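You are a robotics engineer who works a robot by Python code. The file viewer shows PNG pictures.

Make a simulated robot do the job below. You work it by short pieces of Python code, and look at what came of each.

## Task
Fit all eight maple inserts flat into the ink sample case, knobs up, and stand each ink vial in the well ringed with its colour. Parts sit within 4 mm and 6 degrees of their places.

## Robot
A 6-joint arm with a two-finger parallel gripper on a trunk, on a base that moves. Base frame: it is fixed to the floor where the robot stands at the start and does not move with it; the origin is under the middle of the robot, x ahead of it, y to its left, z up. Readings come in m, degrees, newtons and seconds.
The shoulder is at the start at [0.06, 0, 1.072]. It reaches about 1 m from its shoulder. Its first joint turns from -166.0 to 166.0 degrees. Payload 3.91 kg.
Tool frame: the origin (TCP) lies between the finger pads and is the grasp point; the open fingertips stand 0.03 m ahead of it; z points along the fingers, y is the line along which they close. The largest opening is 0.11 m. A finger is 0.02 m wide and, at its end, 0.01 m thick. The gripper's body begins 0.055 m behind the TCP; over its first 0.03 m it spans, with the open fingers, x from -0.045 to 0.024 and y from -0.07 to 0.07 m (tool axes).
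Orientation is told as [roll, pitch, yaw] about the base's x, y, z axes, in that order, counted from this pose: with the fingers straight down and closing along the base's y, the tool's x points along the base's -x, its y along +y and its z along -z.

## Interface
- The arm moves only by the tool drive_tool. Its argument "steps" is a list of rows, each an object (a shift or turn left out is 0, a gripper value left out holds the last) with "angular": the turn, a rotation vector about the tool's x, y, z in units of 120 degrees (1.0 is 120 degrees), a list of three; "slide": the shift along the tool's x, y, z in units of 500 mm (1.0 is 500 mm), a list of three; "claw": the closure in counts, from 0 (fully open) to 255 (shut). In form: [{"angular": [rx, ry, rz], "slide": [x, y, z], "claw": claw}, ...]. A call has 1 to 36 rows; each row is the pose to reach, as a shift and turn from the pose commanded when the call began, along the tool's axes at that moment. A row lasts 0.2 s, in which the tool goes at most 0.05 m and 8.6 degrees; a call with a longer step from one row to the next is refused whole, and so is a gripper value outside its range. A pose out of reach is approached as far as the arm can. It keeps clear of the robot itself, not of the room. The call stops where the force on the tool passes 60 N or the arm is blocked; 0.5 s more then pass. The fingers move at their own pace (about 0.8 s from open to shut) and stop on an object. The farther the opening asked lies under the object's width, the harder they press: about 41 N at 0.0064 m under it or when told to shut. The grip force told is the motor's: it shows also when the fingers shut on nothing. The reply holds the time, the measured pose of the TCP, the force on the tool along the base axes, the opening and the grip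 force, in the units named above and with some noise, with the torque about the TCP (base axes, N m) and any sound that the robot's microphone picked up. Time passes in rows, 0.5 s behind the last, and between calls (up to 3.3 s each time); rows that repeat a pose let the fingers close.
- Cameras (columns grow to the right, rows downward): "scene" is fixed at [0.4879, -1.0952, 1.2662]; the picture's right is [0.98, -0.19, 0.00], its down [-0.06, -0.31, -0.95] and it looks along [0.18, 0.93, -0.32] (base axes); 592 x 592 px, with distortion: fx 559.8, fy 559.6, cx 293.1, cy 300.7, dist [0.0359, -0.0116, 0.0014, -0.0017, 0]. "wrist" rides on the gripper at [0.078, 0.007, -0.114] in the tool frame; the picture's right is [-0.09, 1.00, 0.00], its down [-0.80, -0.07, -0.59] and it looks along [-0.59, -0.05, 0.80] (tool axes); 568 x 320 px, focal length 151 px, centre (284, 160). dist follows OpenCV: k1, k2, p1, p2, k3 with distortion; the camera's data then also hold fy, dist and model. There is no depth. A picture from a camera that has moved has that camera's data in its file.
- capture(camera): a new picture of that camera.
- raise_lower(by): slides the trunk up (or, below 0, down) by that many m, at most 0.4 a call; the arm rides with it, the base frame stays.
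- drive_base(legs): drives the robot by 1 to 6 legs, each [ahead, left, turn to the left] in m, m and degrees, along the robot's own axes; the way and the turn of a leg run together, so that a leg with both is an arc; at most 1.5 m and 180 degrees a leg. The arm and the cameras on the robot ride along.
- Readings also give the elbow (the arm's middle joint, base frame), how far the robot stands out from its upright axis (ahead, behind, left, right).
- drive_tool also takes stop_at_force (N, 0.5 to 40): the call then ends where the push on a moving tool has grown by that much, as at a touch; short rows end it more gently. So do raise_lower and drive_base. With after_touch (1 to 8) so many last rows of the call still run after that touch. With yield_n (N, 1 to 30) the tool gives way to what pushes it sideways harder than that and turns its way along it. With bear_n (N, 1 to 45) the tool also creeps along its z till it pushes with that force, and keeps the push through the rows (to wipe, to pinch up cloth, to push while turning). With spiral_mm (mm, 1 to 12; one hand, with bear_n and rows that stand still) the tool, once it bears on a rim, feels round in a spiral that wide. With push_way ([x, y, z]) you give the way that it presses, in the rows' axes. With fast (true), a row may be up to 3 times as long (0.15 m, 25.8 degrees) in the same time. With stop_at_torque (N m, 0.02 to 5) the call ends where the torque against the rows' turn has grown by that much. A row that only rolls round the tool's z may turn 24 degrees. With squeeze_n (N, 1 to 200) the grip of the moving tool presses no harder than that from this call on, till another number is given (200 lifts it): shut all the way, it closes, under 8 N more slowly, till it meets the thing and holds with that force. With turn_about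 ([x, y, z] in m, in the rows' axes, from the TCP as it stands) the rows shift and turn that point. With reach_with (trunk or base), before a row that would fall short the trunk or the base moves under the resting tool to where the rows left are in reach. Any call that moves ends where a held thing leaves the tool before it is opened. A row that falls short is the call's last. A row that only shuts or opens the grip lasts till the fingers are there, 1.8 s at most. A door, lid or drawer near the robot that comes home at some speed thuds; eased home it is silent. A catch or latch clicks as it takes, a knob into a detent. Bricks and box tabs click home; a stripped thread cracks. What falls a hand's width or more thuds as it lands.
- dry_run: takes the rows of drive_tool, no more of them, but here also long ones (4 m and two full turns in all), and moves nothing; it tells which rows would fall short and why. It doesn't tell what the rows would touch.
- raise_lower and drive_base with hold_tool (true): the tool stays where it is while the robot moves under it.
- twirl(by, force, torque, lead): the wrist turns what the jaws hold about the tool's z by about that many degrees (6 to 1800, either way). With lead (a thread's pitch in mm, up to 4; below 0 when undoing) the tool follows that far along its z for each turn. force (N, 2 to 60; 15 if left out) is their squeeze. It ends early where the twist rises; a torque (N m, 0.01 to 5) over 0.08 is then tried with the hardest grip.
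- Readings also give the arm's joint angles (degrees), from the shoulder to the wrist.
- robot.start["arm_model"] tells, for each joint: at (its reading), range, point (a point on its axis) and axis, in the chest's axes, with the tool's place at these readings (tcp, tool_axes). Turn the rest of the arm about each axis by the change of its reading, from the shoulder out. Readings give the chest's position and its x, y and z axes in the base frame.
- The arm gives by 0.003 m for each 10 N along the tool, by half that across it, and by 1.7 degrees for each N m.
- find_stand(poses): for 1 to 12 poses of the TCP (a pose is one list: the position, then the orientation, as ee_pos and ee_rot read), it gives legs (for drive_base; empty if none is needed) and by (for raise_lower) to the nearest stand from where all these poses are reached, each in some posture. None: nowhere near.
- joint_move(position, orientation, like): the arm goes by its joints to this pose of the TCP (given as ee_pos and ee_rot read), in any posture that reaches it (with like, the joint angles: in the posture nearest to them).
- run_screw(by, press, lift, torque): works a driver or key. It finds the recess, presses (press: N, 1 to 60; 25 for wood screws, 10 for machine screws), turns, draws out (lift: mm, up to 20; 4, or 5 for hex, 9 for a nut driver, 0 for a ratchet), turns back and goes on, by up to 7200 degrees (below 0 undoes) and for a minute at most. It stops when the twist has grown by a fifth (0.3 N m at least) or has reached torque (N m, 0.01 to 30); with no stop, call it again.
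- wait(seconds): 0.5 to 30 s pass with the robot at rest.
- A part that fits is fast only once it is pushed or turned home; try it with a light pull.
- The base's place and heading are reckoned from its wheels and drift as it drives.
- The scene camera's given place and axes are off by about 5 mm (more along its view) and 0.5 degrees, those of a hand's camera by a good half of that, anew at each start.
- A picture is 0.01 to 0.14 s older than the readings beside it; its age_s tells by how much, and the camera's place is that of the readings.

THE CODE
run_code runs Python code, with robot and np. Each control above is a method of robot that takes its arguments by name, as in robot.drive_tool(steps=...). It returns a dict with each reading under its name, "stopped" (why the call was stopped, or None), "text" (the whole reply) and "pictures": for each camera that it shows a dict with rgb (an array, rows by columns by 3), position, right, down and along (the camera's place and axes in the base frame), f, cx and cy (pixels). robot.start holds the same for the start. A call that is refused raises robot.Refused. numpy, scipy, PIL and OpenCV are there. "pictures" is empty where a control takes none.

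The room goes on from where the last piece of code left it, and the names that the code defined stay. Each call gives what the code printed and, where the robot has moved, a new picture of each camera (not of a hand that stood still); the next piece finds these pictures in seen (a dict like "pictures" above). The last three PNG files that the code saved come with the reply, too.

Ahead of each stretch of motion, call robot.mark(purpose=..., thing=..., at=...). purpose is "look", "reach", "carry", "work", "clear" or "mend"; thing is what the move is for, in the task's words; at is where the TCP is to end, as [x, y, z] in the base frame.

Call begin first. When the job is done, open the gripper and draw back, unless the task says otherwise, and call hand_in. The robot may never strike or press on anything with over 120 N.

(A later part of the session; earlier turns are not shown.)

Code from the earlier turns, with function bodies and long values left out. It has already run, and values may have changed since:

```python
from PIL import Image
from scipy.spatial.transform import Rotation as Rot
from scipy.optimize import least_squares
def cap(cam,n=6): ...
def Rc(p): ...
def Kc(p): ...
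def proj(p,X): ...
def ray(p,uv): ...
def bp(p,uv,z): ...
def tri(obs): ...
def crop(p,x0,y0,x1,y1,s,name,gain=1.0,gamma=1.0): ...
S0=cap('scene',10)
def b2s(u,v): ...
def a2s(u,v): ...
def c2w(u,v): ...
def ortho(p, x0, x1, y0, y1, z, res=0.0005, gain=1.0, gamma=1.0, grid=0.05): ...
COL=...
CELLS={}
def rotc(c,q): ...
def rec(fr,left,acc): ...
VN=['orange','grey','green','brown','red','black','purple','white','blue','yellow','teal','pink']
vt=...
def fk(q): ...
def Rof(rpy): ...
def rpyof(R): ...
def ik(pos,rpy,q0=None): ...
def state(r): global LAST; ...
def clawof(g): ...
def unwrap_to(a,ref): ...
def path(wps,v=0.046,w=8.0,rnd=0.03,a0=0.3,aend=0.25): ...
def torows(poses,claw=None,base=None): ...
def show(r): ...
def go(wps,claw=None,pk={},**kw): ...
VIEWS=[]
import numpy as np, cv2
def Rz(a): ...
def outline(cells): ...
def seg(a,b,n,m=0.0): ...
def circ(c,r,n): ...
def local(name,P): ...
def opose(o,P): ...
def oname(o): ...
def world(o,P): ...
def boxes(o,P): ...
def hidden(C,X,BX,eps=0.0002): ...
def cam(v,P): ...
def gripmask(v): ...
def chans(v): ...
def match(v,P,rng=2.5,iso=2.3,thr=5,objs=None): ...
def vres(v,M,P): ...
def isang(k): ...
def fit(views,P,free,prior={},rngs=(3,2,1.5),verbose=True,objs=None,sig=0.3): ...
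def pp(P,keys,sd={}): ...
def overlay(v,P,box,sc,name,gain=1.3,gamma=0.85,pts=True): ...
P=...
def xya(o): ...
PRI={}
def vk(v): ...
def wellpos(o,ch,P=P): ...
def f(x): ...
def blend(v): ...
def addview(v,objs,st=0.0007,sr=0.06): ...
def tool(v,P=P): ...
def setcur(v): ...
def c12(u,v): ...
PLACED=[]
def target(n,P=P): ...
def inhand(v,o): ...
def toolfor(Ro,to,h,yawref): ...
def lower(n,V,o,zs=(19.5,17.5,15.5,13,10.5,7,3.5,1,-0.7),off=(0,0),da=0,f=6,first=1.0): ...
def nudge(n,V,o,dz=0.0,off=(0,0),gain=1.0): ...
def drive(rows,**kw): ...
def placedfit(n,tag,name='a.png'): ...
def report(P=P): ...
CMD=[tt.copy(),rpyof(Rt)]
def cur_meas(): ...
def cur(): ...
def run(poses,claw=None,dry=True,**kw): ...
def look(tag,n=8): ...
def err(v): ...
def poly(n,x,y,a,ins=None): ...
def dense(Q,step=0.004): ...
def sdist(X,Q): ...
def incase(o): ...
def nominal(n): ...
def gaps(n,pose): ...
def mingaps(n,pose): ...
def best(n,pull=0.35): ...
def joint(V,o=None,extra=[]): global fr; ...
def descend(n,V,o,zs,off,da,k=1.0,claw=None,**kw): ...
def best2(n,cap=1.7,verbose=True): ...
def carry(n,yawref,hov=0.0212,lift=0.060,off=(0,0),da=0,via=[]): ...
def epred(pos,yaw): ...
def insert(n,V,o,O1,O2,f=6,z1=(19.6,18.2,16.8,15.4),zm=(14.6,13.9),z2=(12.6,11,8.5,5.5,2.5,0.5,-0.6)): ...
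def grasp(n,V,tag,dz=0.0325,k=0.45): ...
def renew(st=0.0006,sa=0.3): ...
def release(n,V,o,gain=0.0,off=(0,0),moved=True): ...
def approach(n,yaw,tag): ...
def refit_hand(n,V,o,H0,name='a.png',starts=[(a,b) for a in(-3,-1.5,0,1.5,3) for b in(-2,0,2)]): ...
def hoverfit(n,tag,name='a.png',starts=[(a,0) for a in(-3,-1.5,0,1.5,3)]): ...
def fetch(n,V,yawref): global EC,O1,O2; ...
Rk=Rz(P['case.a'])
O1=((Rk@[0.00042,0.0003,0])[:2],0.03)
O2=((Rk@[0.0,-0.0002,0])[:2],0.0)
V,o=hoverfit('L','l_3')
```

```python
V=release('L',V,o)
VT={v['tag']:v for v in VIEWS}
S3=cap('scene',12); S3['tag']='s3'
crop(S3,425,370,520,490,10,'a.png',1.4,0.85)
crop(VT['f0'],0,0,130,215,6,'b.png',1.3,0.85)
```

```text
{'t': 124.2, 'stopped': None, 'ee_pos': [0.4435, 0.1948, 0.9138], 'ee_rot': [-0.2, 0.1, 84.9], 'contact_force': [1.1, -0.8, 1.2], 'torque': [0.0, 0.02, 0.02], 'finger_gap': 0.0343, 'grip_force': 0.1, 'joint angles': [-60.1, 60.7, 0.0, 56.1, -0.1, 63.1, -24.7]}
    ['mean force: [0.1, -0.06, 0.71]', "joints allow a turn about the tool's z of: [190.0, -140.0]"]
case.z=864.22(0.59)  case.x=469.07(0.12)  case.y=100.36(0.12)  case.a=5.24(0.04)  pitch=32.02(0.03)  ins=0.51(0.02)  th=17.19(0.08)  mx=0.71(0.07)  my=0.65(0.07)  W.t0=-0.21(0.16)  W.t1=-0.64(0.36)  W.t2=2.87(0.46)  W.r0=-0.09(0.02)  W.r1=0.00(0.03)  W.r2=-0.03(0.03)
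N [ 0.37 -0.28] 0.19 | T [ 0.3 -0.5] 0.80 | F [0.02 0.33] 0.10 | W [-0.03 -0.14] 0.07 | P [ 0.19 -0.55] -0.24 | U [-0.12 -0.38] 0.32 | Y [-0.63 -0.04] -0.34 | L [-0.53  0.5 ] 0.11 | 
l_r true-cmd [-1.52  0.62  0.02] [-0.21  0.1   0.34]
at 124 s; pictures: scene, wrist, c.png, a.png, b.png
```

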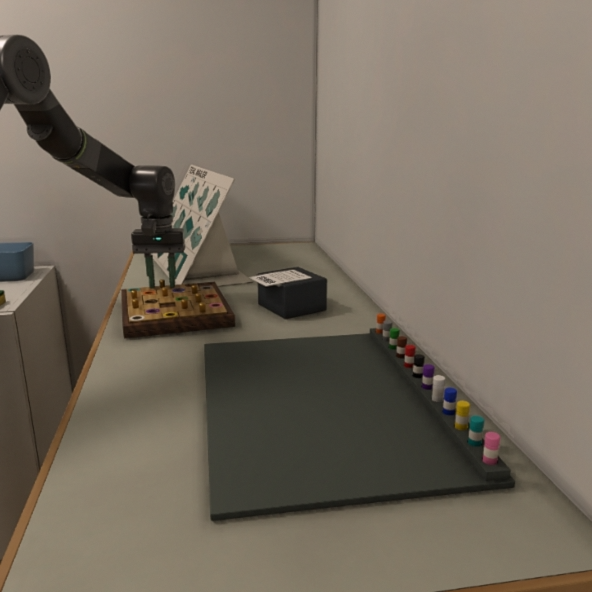

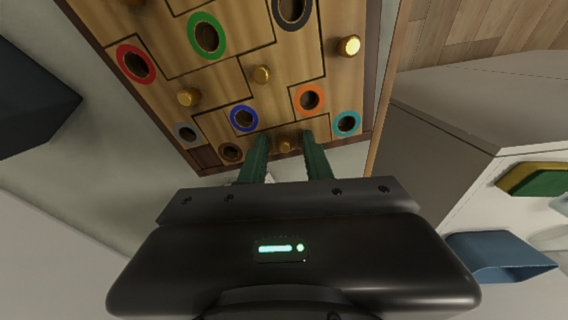

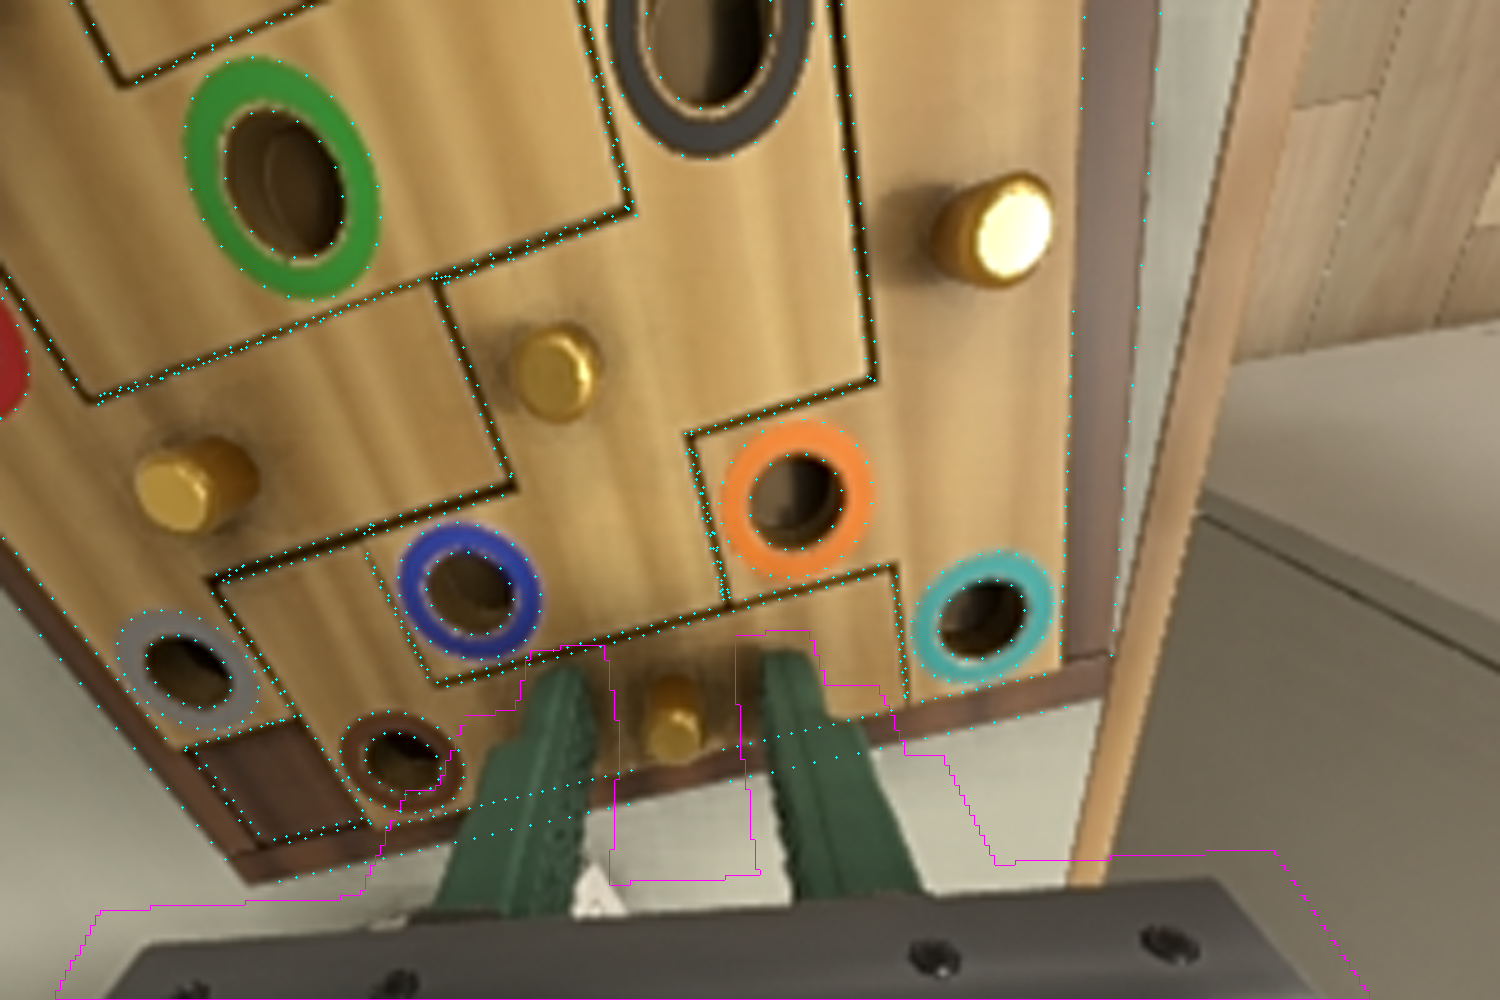

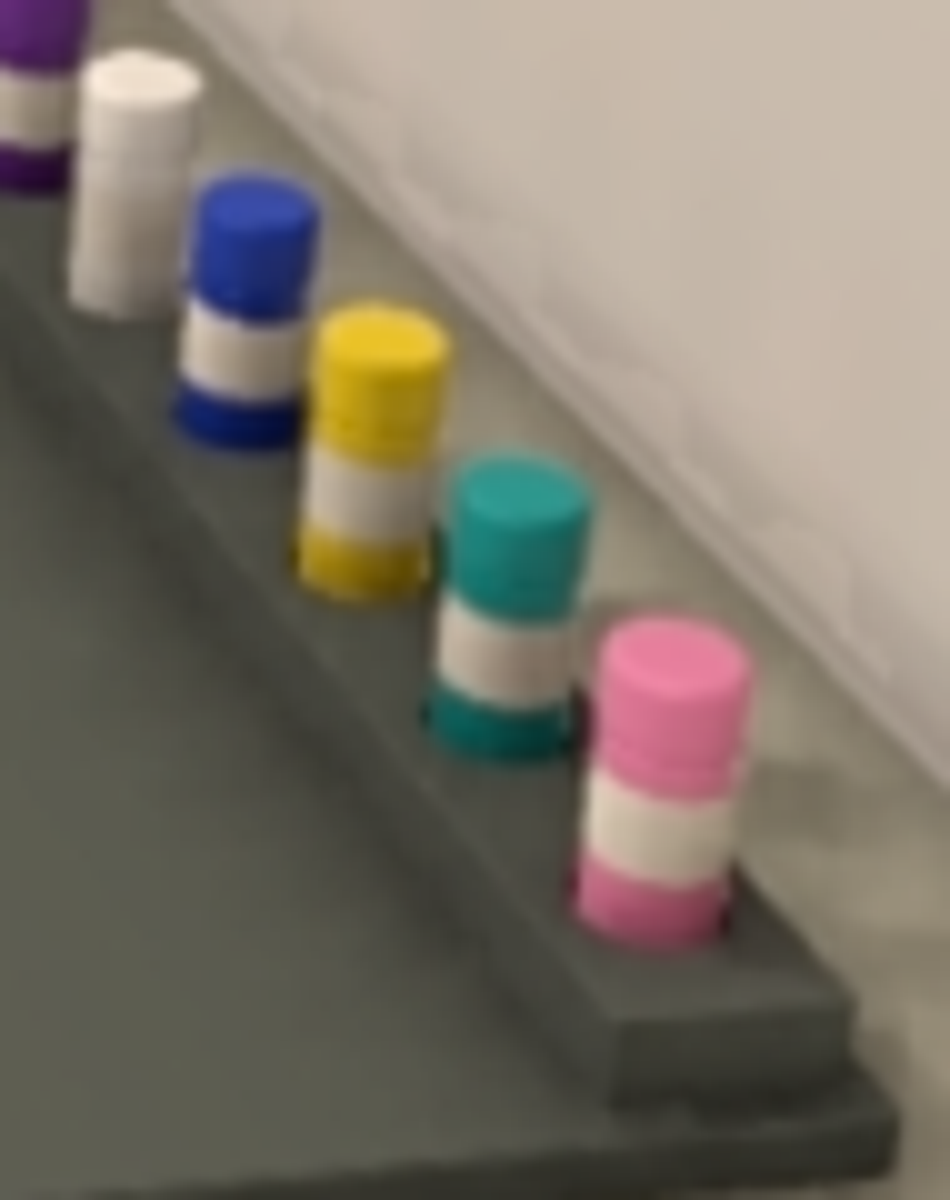

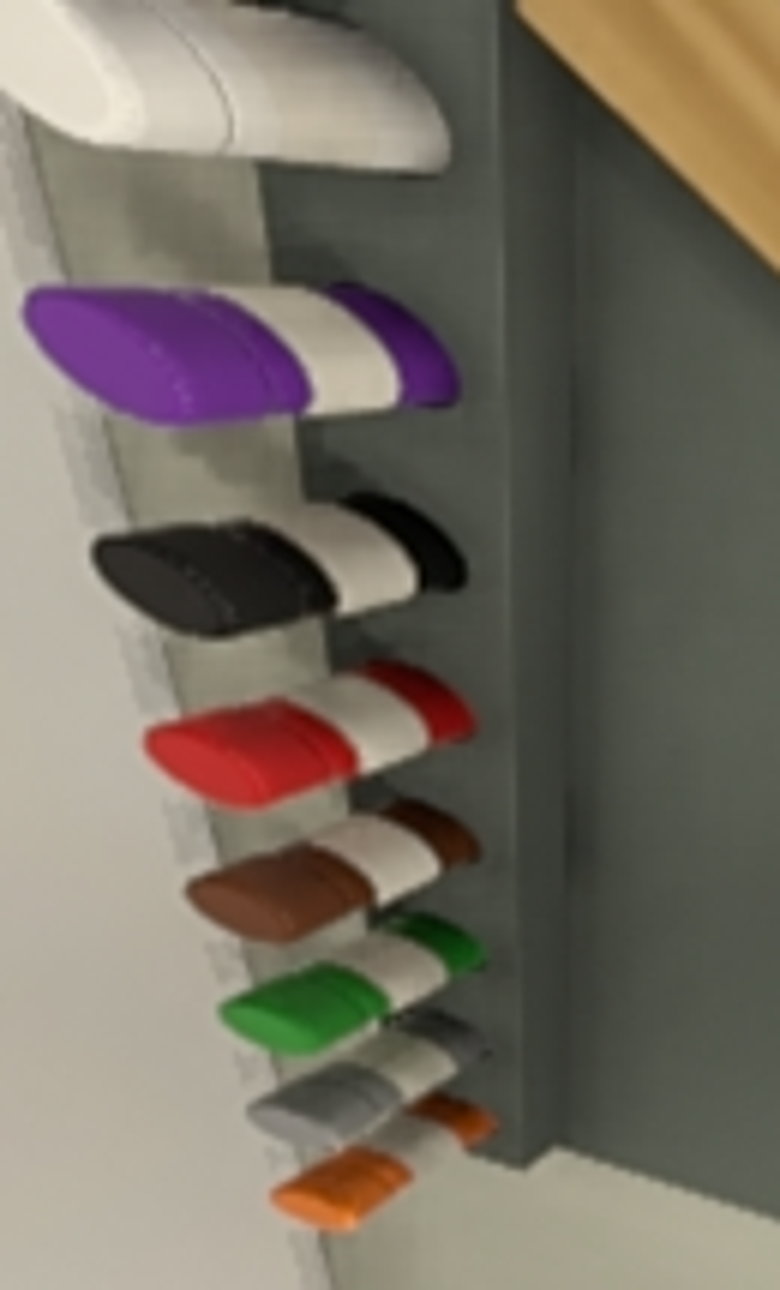

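```python
def edges(v,uv,tu,rng,thr=5):
    ch=chans(v); ds=np.arange(-rng-1,rng+1.01,0.25); nr=np.c_[-tu[:,1],tu[:,0]]; prof=[]
    for im in ch:
        acc=0
        for tt in(-0.7,0,0.7):
            q=uv[:,None,:]+nr[:,None,:]*ds[None,:,None]+tu[:,None,:]*tt
            acc=acc+cv2.remap(im.astype(np.float32),q[...,0].astype(np.float32),q[...,1].astype(np.float32),cv2.INTER_CUBIC)/3
        prof.append(acc)
    prof=np.array(prof); g=np.sqrt(((prof[:,:,6:-2]-prof[:,:,2:-6])**2).sum(0)); d2=ds[4:-4]
    pk=np.zeros_like(g,bool); pk[:,1:-1]=(g[:,1:-1]>=g[:,:-2])&(g[:,1:-1]>g[:,2:])
    sco=np.where(pk,g*np.exp(-0.5*(d2/(0.7*rng))**2),0); k=sco.argmax(1); r_=np.arange(len(k)); gk=g[r_,k]
    kk=np.clip(k,2,g.shape[1]-3); a_,b_,c_=g[r_,kk-2],g[r_,kk],g[r_,kk+2]
    off=d2[kk]+0.5*np.clip(0.5*(a_-c_)/(a_-2*b_+c_-1e-9),-1,1)
    return uv+nr*off[:,None],nr,np.where((sco[r_,k]>0)&(gk>thr),np.clip(gk/20,0,1),0)
VG=dict(r=0.0078,rc=0.008,l1=0.0135,l2=0.024,lr=0.033,L=0.043)   # lengths down from the top
def vialpts(C,top,ax,G,lend,white=False):
    """ax points up the vial"""
    d=C-(top-0.015*ax); d=d-ax*(d@ax); D=np.linalg.norm(d); e1=d/D; e2=np.cross(ax,e1); X=[];T=[];K=[]
    def arc(l,r,a0,a1,n,k):
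        t=np.radians(np.linspace(a0,a1,n))[:,None]; X.append(top-l*ax+r*(np.cos(t)*e1+np.sin(t)*e2)); T.append(-np.sin(t)*e1+np.cos(t)*e2); K.extend([k]*n)
    arc(0.0003,G['rc']-0.0002,100,260,14,'top')
    for sg in(-1,1):
        for l0,l1,r,n in((0.001,0.0095,G['rc'],5),(0.0115,lend-0.001,G['r'],12)):
            a=np.arccos(min(r/D,0.99)); l=np.linspace(l0,l1,n)[:,None]; X.append(top-l*ax+r*(np.cos(a)*e1+sg*np.sin(a)*e2)); T.append(np.tile(ax,(n,1))); K.extend(['side']*n)
    arc(G['l1'],G['r'],-60,60,9,'x' if white else 'lab'); arc(G['l2'],G['r'],-60,60,9,'x' if white else 'lab'); arc(lend,G['r'],-70,70,11,'end')
    return np.vstack(X),np.vstack(T),np.array(K)
def cylhid(C,X,tops,r=0.0088):
    h=np.zeros(len(X),bool); D=X-C
    for t in tops:
        o=(C-t)[:2]; a=(D[:,:2]**2).sum(1); b=D[:,:2]@o; disc=b*b-a*(o@o-r*r); ok=disc>0; s_=np.sqrt(np.maximum(disc,0))
        t0=(-b-s_)/a; t1=np.minimum((-b+s_)/a,1); z1=C[2]+t1*D[:,2]
        h|=ok&(t0<1)&(t1>0)&(z1<t[2]+0.001)
    return h
def vmatch(v,c,top,ax,G,lend,rng,others=[],white=False,gm=None,BX=[]):
    X,T,K=vialpts(c['position'],top,ax,G,lend,white); uv=proj(c,X); tu=proj(c,X+T*1e-4)-uv; sc=np.linalg.norm(tu,axis=1); tu/=sc[:,None]
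    gm=gripmask(v) if gm is None else gm; H,W=gm.shape
    ok=(((X-c['position'])@c['along'])>0.03)&(uv[:,0]>4)&(uv[:,0]<W-5)&(uv[:,1]>4)&(uv[:,1]<H-5)&(K!='x')&~cylhid(c['position'],X,others)
    if BX: ok&=~hidden(c['position'],X,BX)
    ok[ok]=gm[np.round(uv[ok,1]).astype(int),np.round(uv[ok,0]).astype(int)]==0
    if ok.sum()<3: return None
    m,n,w=edges(v,uv[ok],tu[ok],rng); w=w*np.clip(sc[ok]*1e4*0.002/1.5,0,1)**0.5
    return np.nonzero(ok)[0],m,n,w
c=cam(S0,P); VP={}
for n,b in zip(VN,vt): VP[n]=bp(c,a2s(*b),0.904)[0]
vv=[S3]+[VT[k] for k in('f0','f1','l_0','l_1','w0b','w_1','n1','t0','p_0','p_1')]
Z=np.array([0,0,1.]); gk=['r','rc','l1','l2','lr']
x=np.r_[np.array([VP[n][:2] for n in VN]).ravel(),0.904,[VG[k] for k in gk]]
def unpack(x): return [np.r_[x[2*i:2*i+2],x[24]] for i in range(12)],dict(VG,**dict(zip(gk,x[25:])))
cs=[cam(v,P) for v in vv]; gms=[gripmask(v) for v in vv]
for rng in(4,3,2,1.5,1.5):
    tops,G=unpack(x); M=[]
    for v,c,gm in zip(vv,cs,gms):
        for i in range(12):
            m=vmatch(v,c,tops[i],Z,G,G['lr'],rng,tops[:i]+tops[i+1:],VN[i]=='white',gm)
            if m: M.append((c,i,m))
    def f(x):
        tops,G=unpack(x); return np.concatenate([m[3]*((proj(c,vialpts(c['position'],tops[i],Z,G,G['lr'])[0][m[0]])-m[1])*m[2]).sum(1) for c,i,m in M])
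    oo=least_squares(f,x,loss='cauchy',f_scale=0.2*rng,x_scale=0.001,max_nfev=6); x=oo.x
    print(rng,len(oo.fun),np.median(abs(oo.fun))*1.48,(x[24:]*1000).round(2))
tops,G=unpack(x); VG.update(G)
for n,t in zip(VN,tops): VP[n]=t; print(n,t.round(4))
def voverlay(v,c,items,box,sc,name,gain=1.3):
    x0,y0,x1,y1=box; a=np.clip(255*(np.clip(v['rgb'][y0:y1,x0:x1]*gain,0,255)/255)**0.85,0,255).astype(np.uint8); a=cv2.resize(a,None,fx=sc,fy=sc,interpolation=cv2.INTER_CUBIC)
    for X in items:
        X=X[((X-c['position'])@c['along'])>0.03]
        if len(X):
            for u in (proj(c,X)-[x0,y0]+0.5)*sc-0.5:
                if abs(u).max()<5000: cv2.circle(a,(int(round(u[0])),int(round(u[1]))),1,(0,255,255),-1)
    Image.fromarray(a).save(name)
for v,c,box,sc,nm in((vv[0],cs[0],(365,305,520,490),6,'a.png'),(vv[3],cs[3],(50,0,310,220),5,'b.png'),(vv[5],cs[5],(330,60,530,190),7,'c.png')):
    voverlay(v,c,[vialpts(c['position'],t,Z,G,G['lr'])[0] for t in tops],box,sc,nm)
```

```text
4 5238 0.35930211008767426 [905.24   7.99   8.02  14.39  26.05  34.33]
3 5177 0.3165921341652564 [905.32   8.02   8.06  14.47  26.14  34.48]
2 5168 0.2974936390942847 [905.3    8.06   8.05  14.41  26.1   34.44]
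1.5 5171 0.28556668933856894 [905.29   8.09   8.04  14.37  26.07  34.4 ]
1.5 5170 0.2847728078758282 [905.29   8.09   8.04  14.38  26.07  34.4 ]
orange [ 0.8505 -0.1449  0.9053]
grey [ 0.8489 -0.1828  0.9053]
green [ 0.8475 -0.2209  0.9053]
brown [ 0.8459 -0.2591  0.9053]
red [ 0.8445 -0.2973  0.9053]
black [ 0.8429 -0.3354  0.9053]
purple [ 0.8414 -0.3734  0.9053]
white [ 0.8399 -0.4113  0.9053]
blue [ 0.8385 -0.4494  0.9053]
yellow [ 0.837  -0.4872  0.9053]
teal [ 0.8356 -0.5252  0.9053]
pink [ 0.8342 -0.5631  0.9053]
at 124 s; pictures: a.png, b.png, c.png
```

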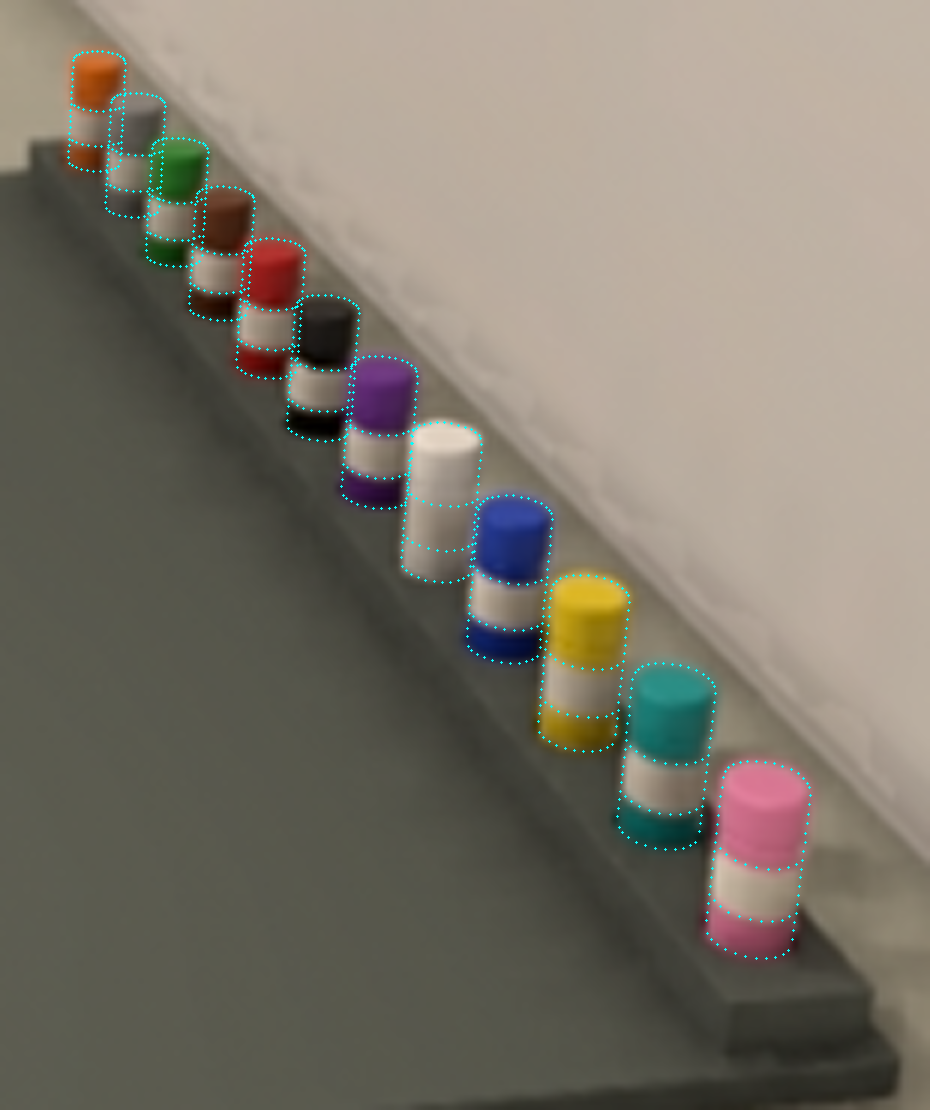

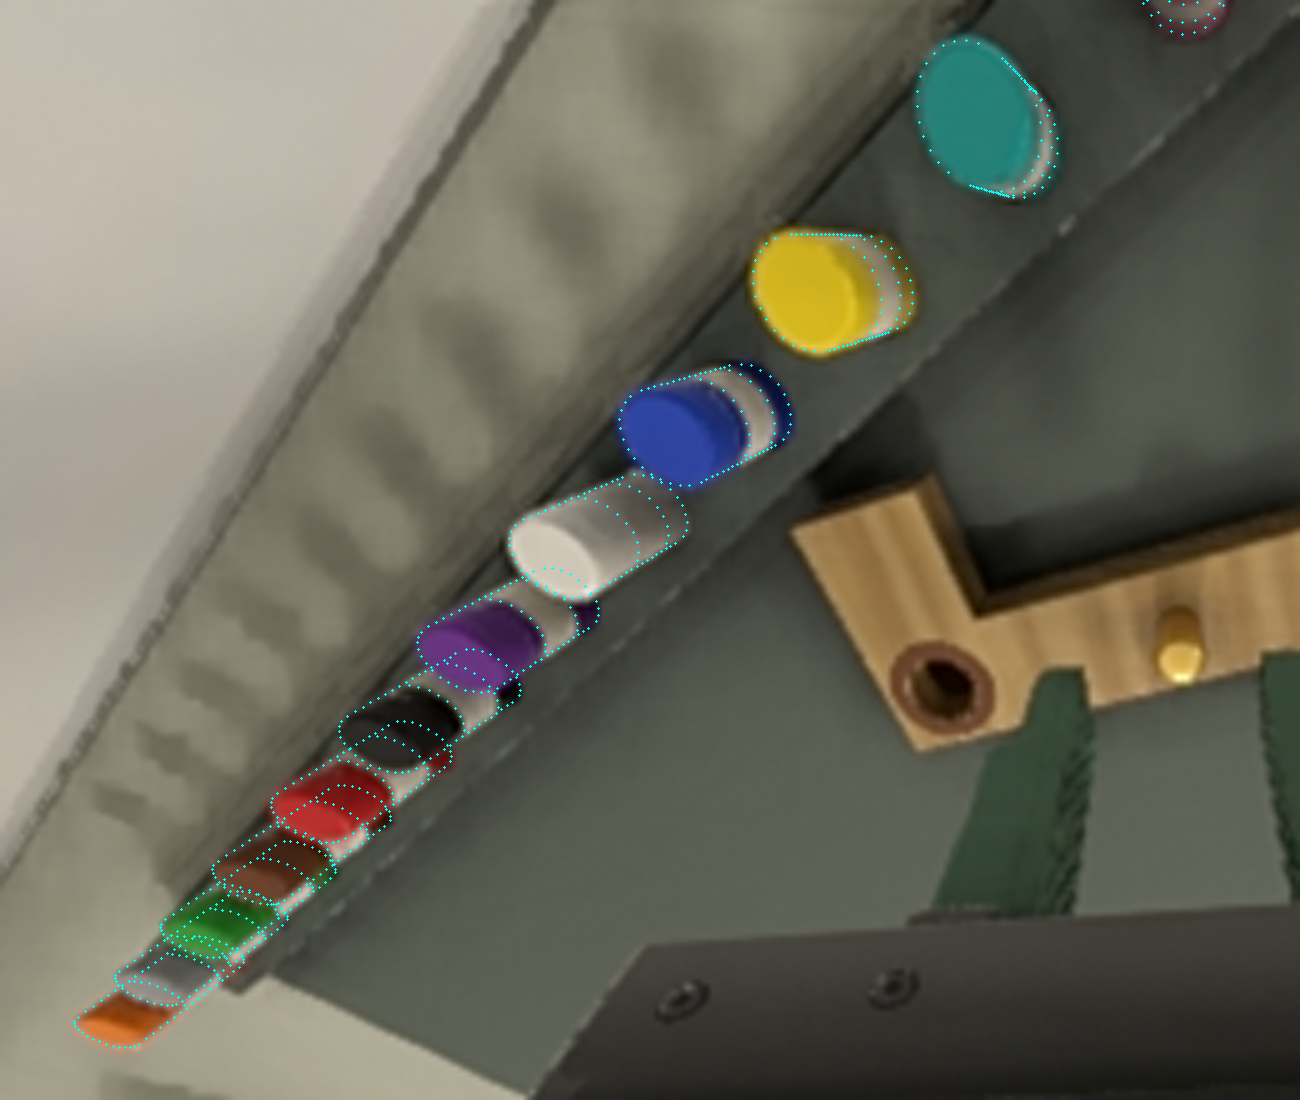

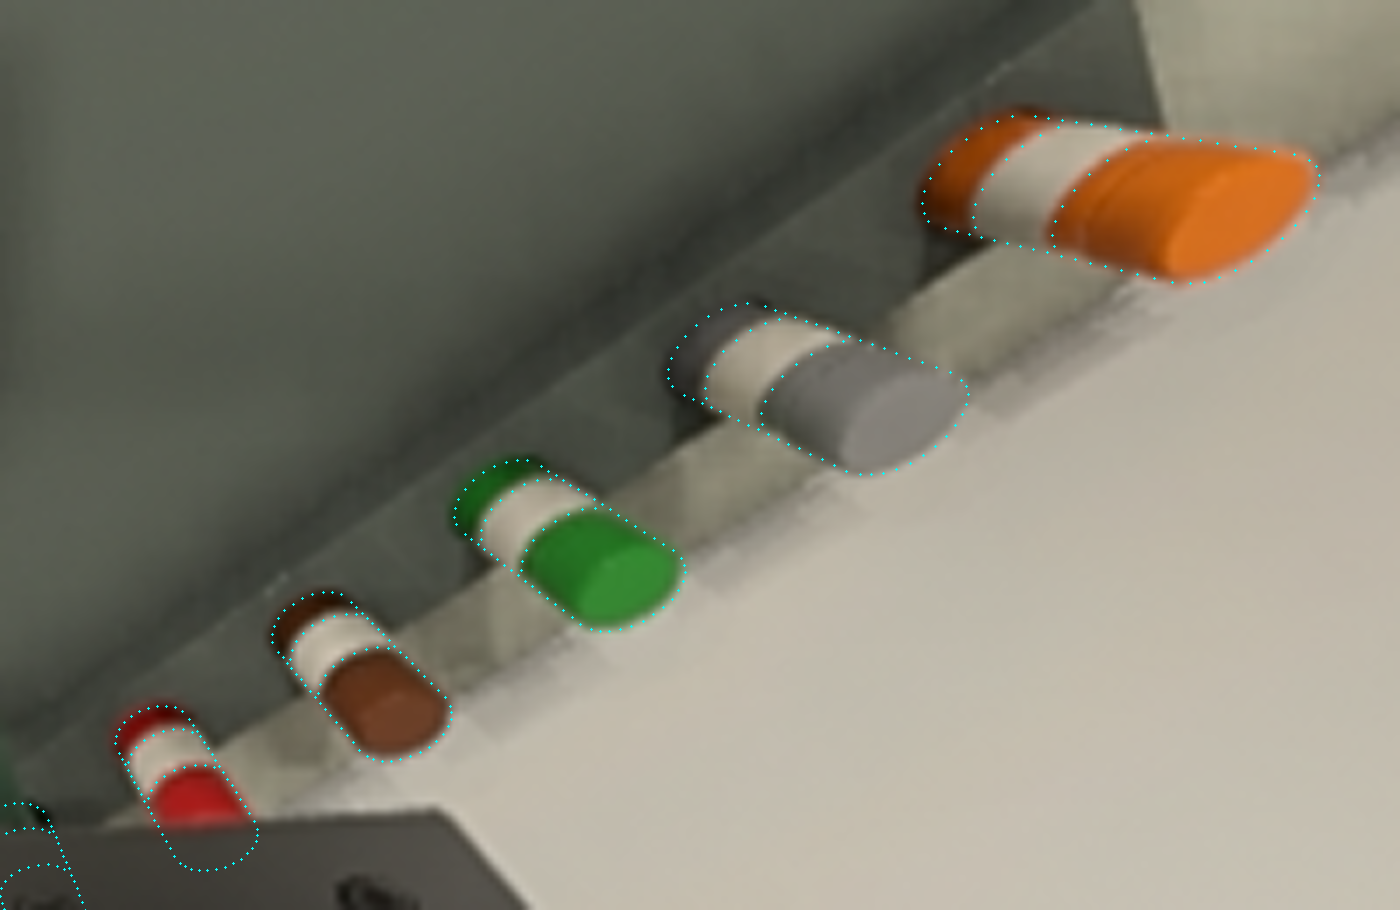

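```python
c=cam(S0,P); print('wall',bp(c,[(316,242),(590,519),(450,377)],0.8515).round(3))
print('poster top',tri([(c,b2s(668,143)),(c,b2s(668,143))])[1] if 0 else '', bp(cam(VT['w2'],P),[(140+1470/5-.5,30+295/5-.5)],0.8515).round(3), bp(cam(VT['y_2'],P),[(150+1318/5-.5,535/5-.5)],0.8515).round(3))
PITCH=-15.;VYAW=-2.;RV=Rof([0,PITCH,VYAW]); EV=np.array([0,PITCH,VYAW])
def vgrasp_pose(n,depth=0.0145): return VP[n]+[0.002,0,-depth]-0.03*RV[:,2]
CH={v:k for k,v in COL.items()}
def well(n):
    o=[o for o in PLACED if CH[n] in CELLS[oname(o)].values()][0]; return wellpos(o,CH[n])
ch=np.array([0.003,-0.336,1.071])
for n in VN:
    g=vgrasp_pose(n); w=well(n)+(g-VP[n])+[0,0,0.049]
    print(n,g.round(4),ik(g-ch,EV)[0],ik(g+[0,0,0.035]-ch,EV)[0][3],well(n).round(4),ik(w-ch,EV)[0])
def vapproach(n,tag,hover=0.027):
    g=vgrasp_pose(n); g[:2]-=epred(g,VYAW)[0]; p,e=cur()
    robot.mark(purpose='reach',thing='%s ink vial'%n,at=list(map(float,g)))
    r=go([([p[0],p[1],0.985],e),([0.62,-0.07,0.99],e+(EV-e)*0.6),(g+[-0.02,0,0.06],EV),(g+[0,0,hover],EV)],claw=clawof(0.028),pk=dict(rnd=0.04,a0=0.3,aend=0.18))
    V=look(tag); V['noerr']=True; addview(V,[]); return V
RACK=list(VN)
def rackfit(V,held=None,name='a.png',verbose=True):
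    """camera pose from the vials that stand in the rack"""
    keys=vk(V); gm=gripmask(V); ns=[n for n in RACK if n!=held]; sg=np.array([PRI[k][1] for k in keys]); x=np.array([P[k] for k in keys])
    for rng in(4,3,2,1.5):
        c=cam(V,P); M=[(n,vmatch(V,c,VP[n],Z,VG,VG['lr'],rng,[VP[m] for m in RACK if m!=n],n=='white',gm)) for n in ns]; M=[(n,m) for n,m in M if m]
        if not M: break
        def f(x):
            P.update(zip(keys,map(float,x))); c=cam(V,P)
            r0=np.concatenate([((proj(c,vialpts(c['position'],VP[n],Z,VG,VG['lr'])[0][m[0]])-m[1])*m[2]).sum(1) for n,m in M]); w=np.concatenate([m[3] for n,m in M]); s_=0.2*rng
            return np.r_[w*np.sign(r0)*np.sqrt(np.log1p((r0/s_)**2))*s_/0.3*0.5,x/sg]
        oo=least_squares(f,x,x_scale=sg); x=oo.x; f(x)
    if M and verbose: pp(P,keys,dict(zip(keys,np.sqrt(np.diag(np.linalg.inv(oo.jac.T@oo.jac))))))
    c=cam(V,P); voverlay(V,c,[vialpts(c['position'],VP[n],Z,VG,VG['lr'])[0] for n in RACK],(120,60,440,200),5,name)
robot.mark(purpose='clear',thing='maple insert L',at=[0.444,0.195,0.985])
V=vapproach('grey','v_grey0'); rackfit(V); err(V)
```

```text
wall [[ 0.939  0.723  0.852]
 [ 0.9   -0.654  0.852]
 [ 0.91  -0.313  0.852]]
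poster top  [[0.481 0.258 0.852]] [[0.482 0.26  0.852]]
orange [ 0.8447 -0.1446  0.9198] [-19.9  75.9   0.   24.3  -6.1  65.9  23.7] 23.0 [0.415  0.1595 0.8814] [-65.7  51.1   0.   75.3 -18.4  49.3  79.2]
grey [ 0.8432 -0.1825  0.9198] [-17.1  73.9   0.   28.7  -5.5  63.3  21. ] 27.4 [0.5428 0.1714 0.8814] [-55.9  60.3   0.   55.3 -15.1  57.3  65.4]
green [ 0.8417 -0.2206  0.9198] [-14.3  72.3   0.   31.9  -4.8  61.4  18.1] 30.7 [0.4853 0.1015 0.8814] [-56.7  50.4   0.   76.8 -17.8  46.4  70.3]
brown [ 0.8401 -0.2588  0.9198] [-11.4  71.2   0.   34.3  -4.   60.   15. ] 33.2 [0.5075 0.201  0.8814] [-59.9  60.5   0.   54.9 -15.6  58.4  69.4]
red [ 0.8387 -0.297   0.9198] [-8.5 70.4  0.  35.8 -3.2 59.1 11.8] 34.7 [0.5495 0.1077 0.8814] [-52.1  55.3   0.   66.1 -15.7  50.9  63.2]
black [ 0.8372 -0.3352  0.9198] [-5.5 69.9  0.  36.6 -2.3 58.6  8.4] 35.6 [0.4213 0.0958 0.8814] [-62.1  46.3   0.   85.8 -20.   43.   78.2]
purple [ 0.8356 -0.3732  0.9198] [-2.5 69.8  0.  36.8 -1.4 58.5  5.1] 35.7 [0.4271 0.0324 0.8814] [-57.8  42.1   0.   95.  -21.7  37.3  76.5]
white [ 0.8342 -0.411   0.9198] [ 0.5 70.   0.  36.2 -0.5 58.8  1.7] 35.1 [ 0.3984 -0.003   0.8814] [-58.4  38.3   0.  103.5 -24.4  33.1  80.3]
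blue [ 0.8327 -0.4491  0.9198] [ 3.6 70.5  0.  34.9  0.4 59.6 -1.7] 33.8 [0.4791 0.1655 0.8814] [-60.5  55.3   0.   66.3 -16.8  52.7  72. ]
yellow [ 0.8312 -0.487   0.9198] [ 6.6 71.3  0.  33.   1.3 60.8 -5.1] 31.8 [0.462  0.0035 0.8814] [-52.5  42.2   0.   94.5 -20.9  36.3  70.6]
teal [ 0.8298 -0.5249  0.9198] [ 9.5 72.5  0.  30.2  2.1 62.5 -8.3] 29.0 [0.3803 0.1886 0.8814] [-69.9  52.1   0.   73.3 -18.4  51.4  83.1]
pink [ 0.8285 -0.5629  0.9198] [ 12.4  74.2   0.   26.5   2.9  64.6 -11.4] 25.2 [0.555  0.0433 0.8814] [-47.7  51.    0.   75.1 -16.2  45.2  60.2]
{'t': 128.3, 'stopped': None, 'ee_pos': [0.8409, -0.181, 0.9478], 'ee_rot': [-0.1, -15.0, -1.8], 'contact_force': [0.0, 0.8, -1.1], 'torque': [-0.01, 0.01, 0.01], 'finger_gap': 0.0282, 'grip_force': 0.1, 'joint angles': [-17.3, 71.6, 0.0, 28.7, -5.3, 65.4, 20.7]}
    ["joints allow a turn about the tool's z of: [150.0, -190.0]"]
v_grey0.t0=0.05(0.20)  v_grey0.t1=0.13(0.14)  v_grey0.t2=0.55(0.21)  v_grey0.r0=0.05(0.04)  v_grey0.r1=-0.01(0.06)  v_grey0.r2=-0.05(0.03)
v_grey0 true-cmd [-1.06  1.27  1.2 ] [-0.04  0.03  0.08]
at 128 s; pictures: scene, wrist, a.png
```

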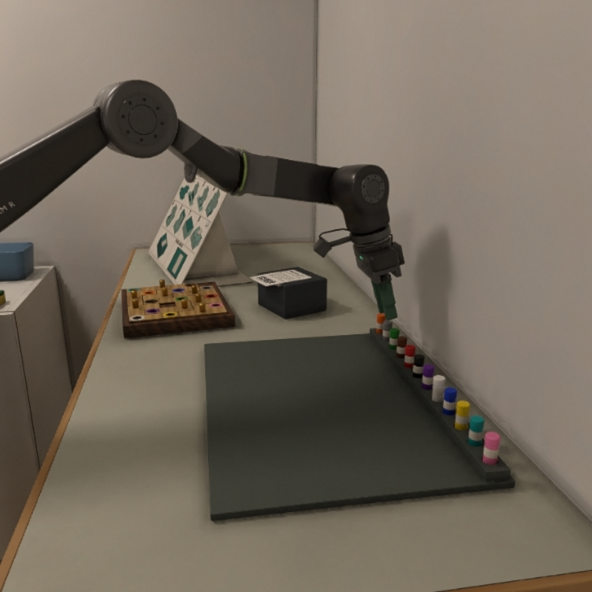

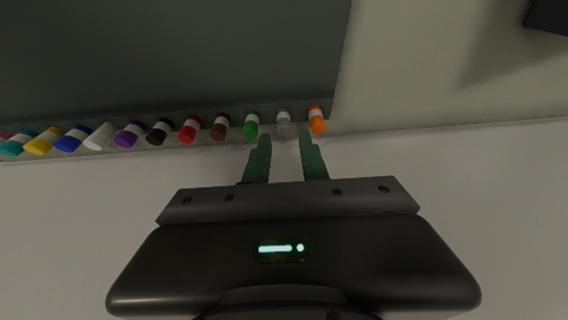

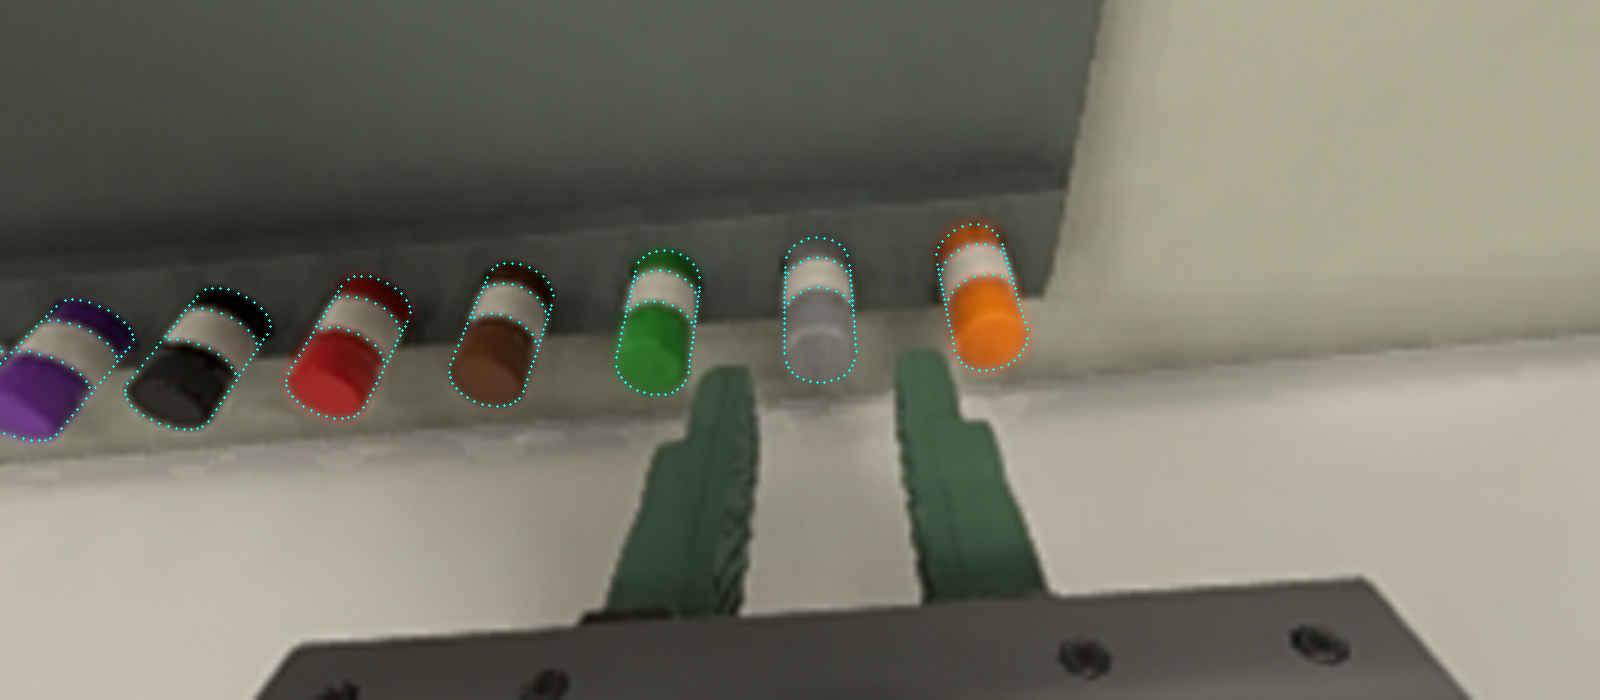

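```python
def vfit(V,n,top,ax,lend,others=[],views=None,sg=(0.6,0.6,0.5,0.8,0.8),basis=np.eye(3),freeL=False,verbose=True,rngs=(2.5,1.5,1.5),piv=0.007):
    """fit one vial. unknowns: shift (mm, along basis) and tilt (deg, about basis x,y)"""
    views=views or [(V,cam(V,P),gripmask(V),[])]; sg=np.array(list(sg)+[3 if freeL else 0.01]); x=np.zeros(6)
    def pose(x):
        Rr=Rot.from_rotvec(basis@np.radians([x[3],x[4],0])).as_matrix(); a=Rr@ax; return top-piv*ax+basis@x[:3]*0.001+piv*a,a,lend+x[5]*0.001
    for rng in rngs:
        t,a,le=pose(x); M=[(c,vmatch(v,c,t,a,VG,le,rng,others,n=='white',gm,BX)) for v,c,gm,BX in views]; M=[(c,m) for c,m in M if m]
        def f(x):
            t,a,le=pose(x); r0=np.concatenate([((proj(c,vialpts(c['position'],t,a,VG,le)[0][m[0]])-m[1])*m[2]).sum(1) for c,m in M]); w=np.concatenate([m[3] for c,m in M]); s_=0.2*rng
            return np.r_[w*np.sign(r0)*np.sqrt(np.log1p((r0/s_)**2))*s_/0.3*0.8,x/sg]
        oo=least_squares(f,x,x_scale=sg); x=oo.x
    if verbose: print(n,'shift/tilt/dL',x.round(2),'sd',np.sqrt(np.diag(np.linalg.inv(oo.jac.T@oo.jac))).round(2),[len(m[0]) for c,m in M])
    return pose(x)
VH={}
def vgrasp(n,k=0.6,V=None):
    g=vgrasp_pose(n)-err(V)[0]*k
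    robot.mark(purpose='reach',thing='%s ink vial'%n,at=list(map(float,g)))
    ps=[(g+[0,0,z],EV) for z in(0.019,0.009,0.003,0)]
    r=run(ps+[ps[-1]],[None]*len(ps)+[255]); return r
def vheld(n):
    V=look('v_%s1'%n); addview(V,[]); rackfit(V,n,'b.png'); err(V); R,t=tool(V)
    top,ax,_=vfit(V,n,VP[n],Z,VG['lr'],sg=(0.4,0.6,0.1,0.7,0.7)); VH[n]=(R.T@(top-t),R.T@ax); print('in hand',(VH[n][0]*1000).round(2),VH[n][1].round(4))
    c=cam(V,P); voverlay(V,c,[vialpts(c['position'],top,ax,VG,VG['lr'])[0]],(230,100,340,180),10,'b.png'); return V
r=vgrasp('grey',V=V); V=vheld('grey')
```

```text
v_grey0 true-cmd [-1.06  1.27  1.2 ] [-0.04  0.03  0.08]
{'t': 130.0, 'stopped': None, 'ee_pos': [0.8442, -0.184, 0.9208], 'ee_rot': [-0.2, -15.0, -1.8], 'contact_force': [0.2, 0.9, 0.0], 'torque': [0.02, -0.03, -0.01], 'finger_gap': 0.0148, 'grip_force': 41.0, 'joint angles': [-17.2, 73.7, 0.0, 28.7, -5.4, 63.3, 20.7]}
    ["joints allow a turn about the tool's z of: [150.0, -190.0]"]
v_grey1.t0=-0.69(0.19)  v_grey1.t1=0.65(0.14)  v_grey1.t2=0.25(0.19)  v_grey1.r0=-0.02(0.03)  v_grey1.r1=0.00(0.06)  v_grey1.r2=-0.08(0.03)
v_grey1 true-cmd [-0.16  0.12  1.79] [0.01 0.04 0.13]
grey shift/tilt/dL [ 0.14 -0.43  0.01 -0.11 -0.06 -0.  ] sd [0.18 0.28 0.1  0.63 0.61 0.01] [30]
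in hand [-1.22  0.13 16.41] [-0.2572  0.0021 -0.9664]
at 130 s; pictures: scene, wrist, b.png
```

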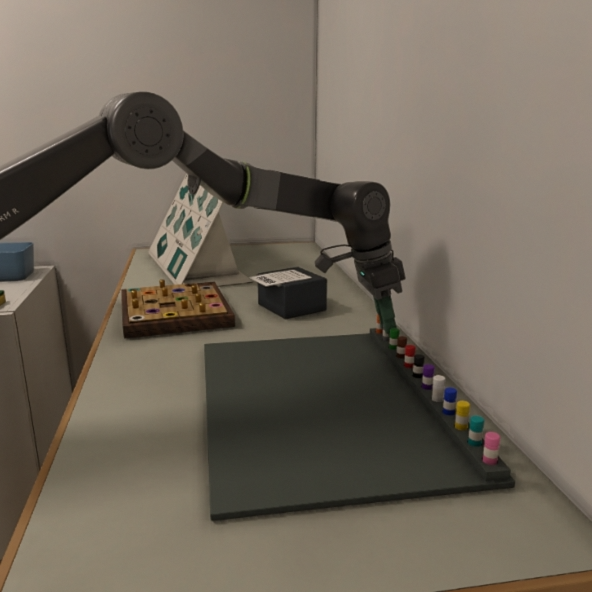

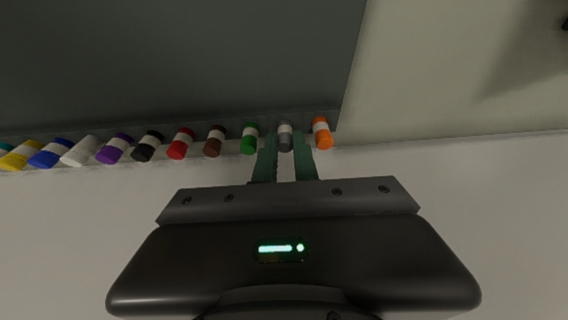

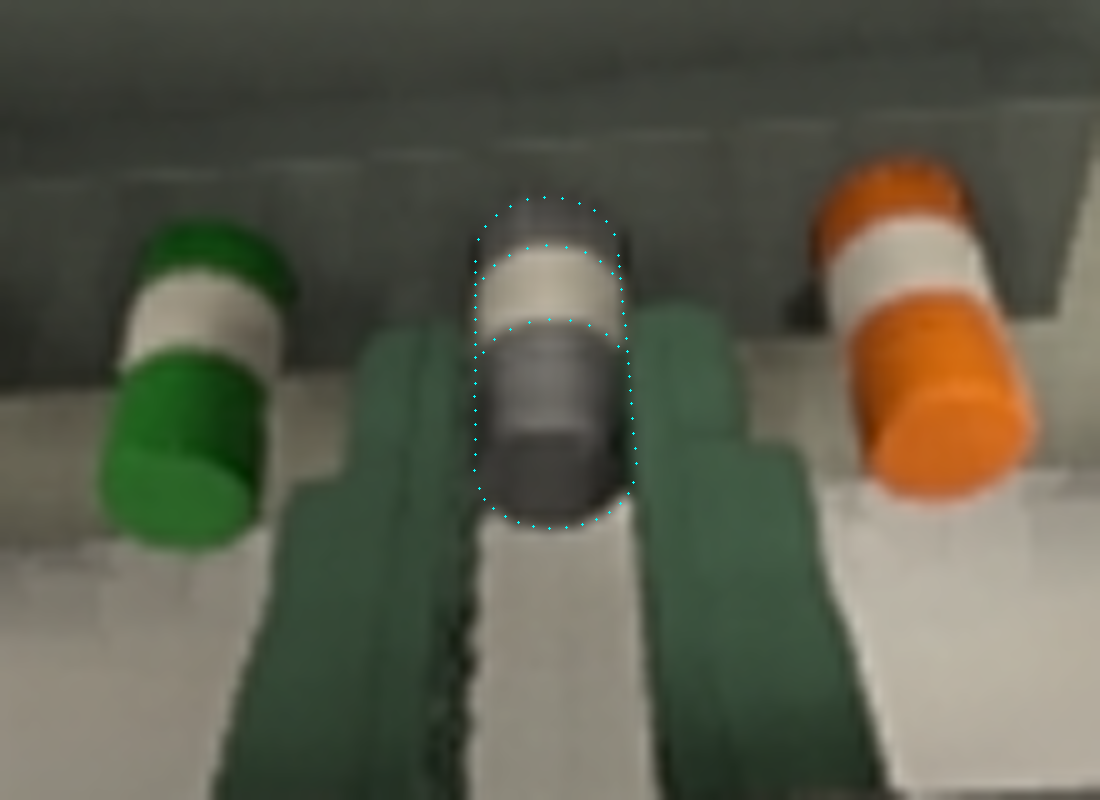

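```python
VG['L']=0.0453
def heldmask():
    m=np.zeros((320,568),np.uint8)
    for pl in([(172,184),(402,172),(424,205),(487,300),(487,320),(100,320),(100,295),(152,220)],[(264,130),(275,129),(275,186),(246,186),(257,146),(263,146)],[(295,128),(304,128),(307,142),(312,143),(322,182),(297,182)]):
        cv2.fillPoly(m,[np.array(pl,np.int32)],1)
    return m
HM=heldmask()
def vcarry(n,hov=0.005):
    p,e=cur(); h,a=VH[n]; bot=h-VG['L']*a
    tp=well(n)-RV@bot; tp[:2]-=epred(tp,VYAW)[0]; tp[2]-=EZ[0]
    zc=1.0 if (VP[n][1]>-0.24 or False) else 0.985
    u=(tp-p)[:2]; u/=np.linalg.norm(u)
    wps=[(p+[0,0,0.034],EV),([p[0]-0.075,p[1]+0.02,zc-0.005],EV)]
    mid=p+(tp-p)*((0.655-p[0])/(tp[0]-p[0]))
    if mid[1]>-0.06: wps.append(([0.63,-0.06,zc],EV))
    wps+=[([tp[0],tp[1],tp[2]+0.052],EV),(tp+[0,0,hov+0.0045],EV)]
    ps=[(p+[0,0,0.005],EV)]; CMD0=cur(); CMD[0]=ps[0][0].copy()
    ps+=path(wps,rnd=0.02,a0=0.26,aend=0.17); CMD[0]=CMD0[0]
    ps+=[(tp+[0,0,hov+0.0015],EV),(tp+[0,0,hov],EV)]
    robot.mark(purpose='carry',thing='%s ink vial'%n,at=list(map(float,tp-[0,0,0.013])))
    return run(ps)
EZ=[0.0005]
r=vcarry('grey',hov=0.0065)
STOOD={}
def casefit(V):
    addview(V,['case']+PLACED); V['mask']=vialmask(V)
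    fit([V],P,vk(V),{k:(0,0.0015 if '.t' in k else 0.1) for k in vk(V)},rngs=(4,3,2),verbose=False)
    return fit([V],P,vk(V),PRI,rngs=(2,1.5),verbose=False)
def vialmask(V,held=None):
    c=cam(V,P); m=np.zeros(V['rgb'].shape[:2],np.uint8); L=[(t,a,0.033) for t,a in STOOD.values()]
    if V.get('held'):
        R,t=V['tool'] if 'tool' in V else tool(V); h,a=VH[V['held']]; L.append((R@h+t,R@a,VG['L']))
    for t,a,le in L:
        X=np.vstack([circ(t,0.0095,12)[0],circ(t-a*le,0.0095,12)[0]])
        if (((X-c['position'])@c['along'])>0.02).all(): cv2.fillConvexPoly(m,cv2.convexHull(np.clip(np.round(proj(c,X)),-3000,3000).astype(np.int32)),1)
    return cv2.dilate(m,np.ones((3,3),np.uint8))
V=look('v_grey2'); V['held']='grey'; sd=casefit(V); pp(P,sd,sd); err(V)
R,t=tool(V); top=R@VH['grey'][0]+t; ax=R@VH['grey'][1]; c=cam(V,P)
voverlay(V,c,[vialpts(c['position'],top,ax,VG,VG['L'])[0],circ(well('grey'),P['ro'],24)[0],circ(well('grey'),P['ri'],16)[0]],(240,90,330,165),12,'a.png')
Sx=cap('scene',12); c=cam(S0,P)
voverlay(Sx,c,[vialpts(c['position'],top,ax,VG,VG['L'])[0],circ(well('grey'),P['ro'],24)[0]],(165,245,235,315),14,'b.png')
overlay(V,P,(100,0,450,200),4,'c.png'); print((top-VG['L']*ax-well('grey'))*1000)
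```

```text
{'t': 134.4, 'stopped': None, 'ee_pos': [0.5371, 0.1717, 0.9481], 'ee_rot': [-0.2, -15.0, -1.8], 'contact_force': [-0.1, 0.6, -0.4], 'torque': [-0.03, -0.03, -0.02], 'finger_gap': 0.0148, 'grip_force': 40.8, 'joint angles': [-55.9, 59.8, 0.0, 55.5, -15.1, 57.3, 64.9]}
    ["joints allow a turn about the tool's z of: [100.0, -230.0]"]
v_grey2.t0=-0.18(0.16)  v_grey2.t1=-0.01(0.15)  v_grey2.t2=0.43(0.14)  v_grey2.r0=-0.05(0.04)  v_grey2.r1=-0.01(0.05)  v_grey2.r2=0.03(0.04)
v_grey2 true-cmd [ 0.32  0.38 -0.36] [-0.11  0.03  0.22]
[0.17808286 0.06250536 5.63718891]
at 134 s; pictures: scene, wrist, a.png, b.png, c.png
```

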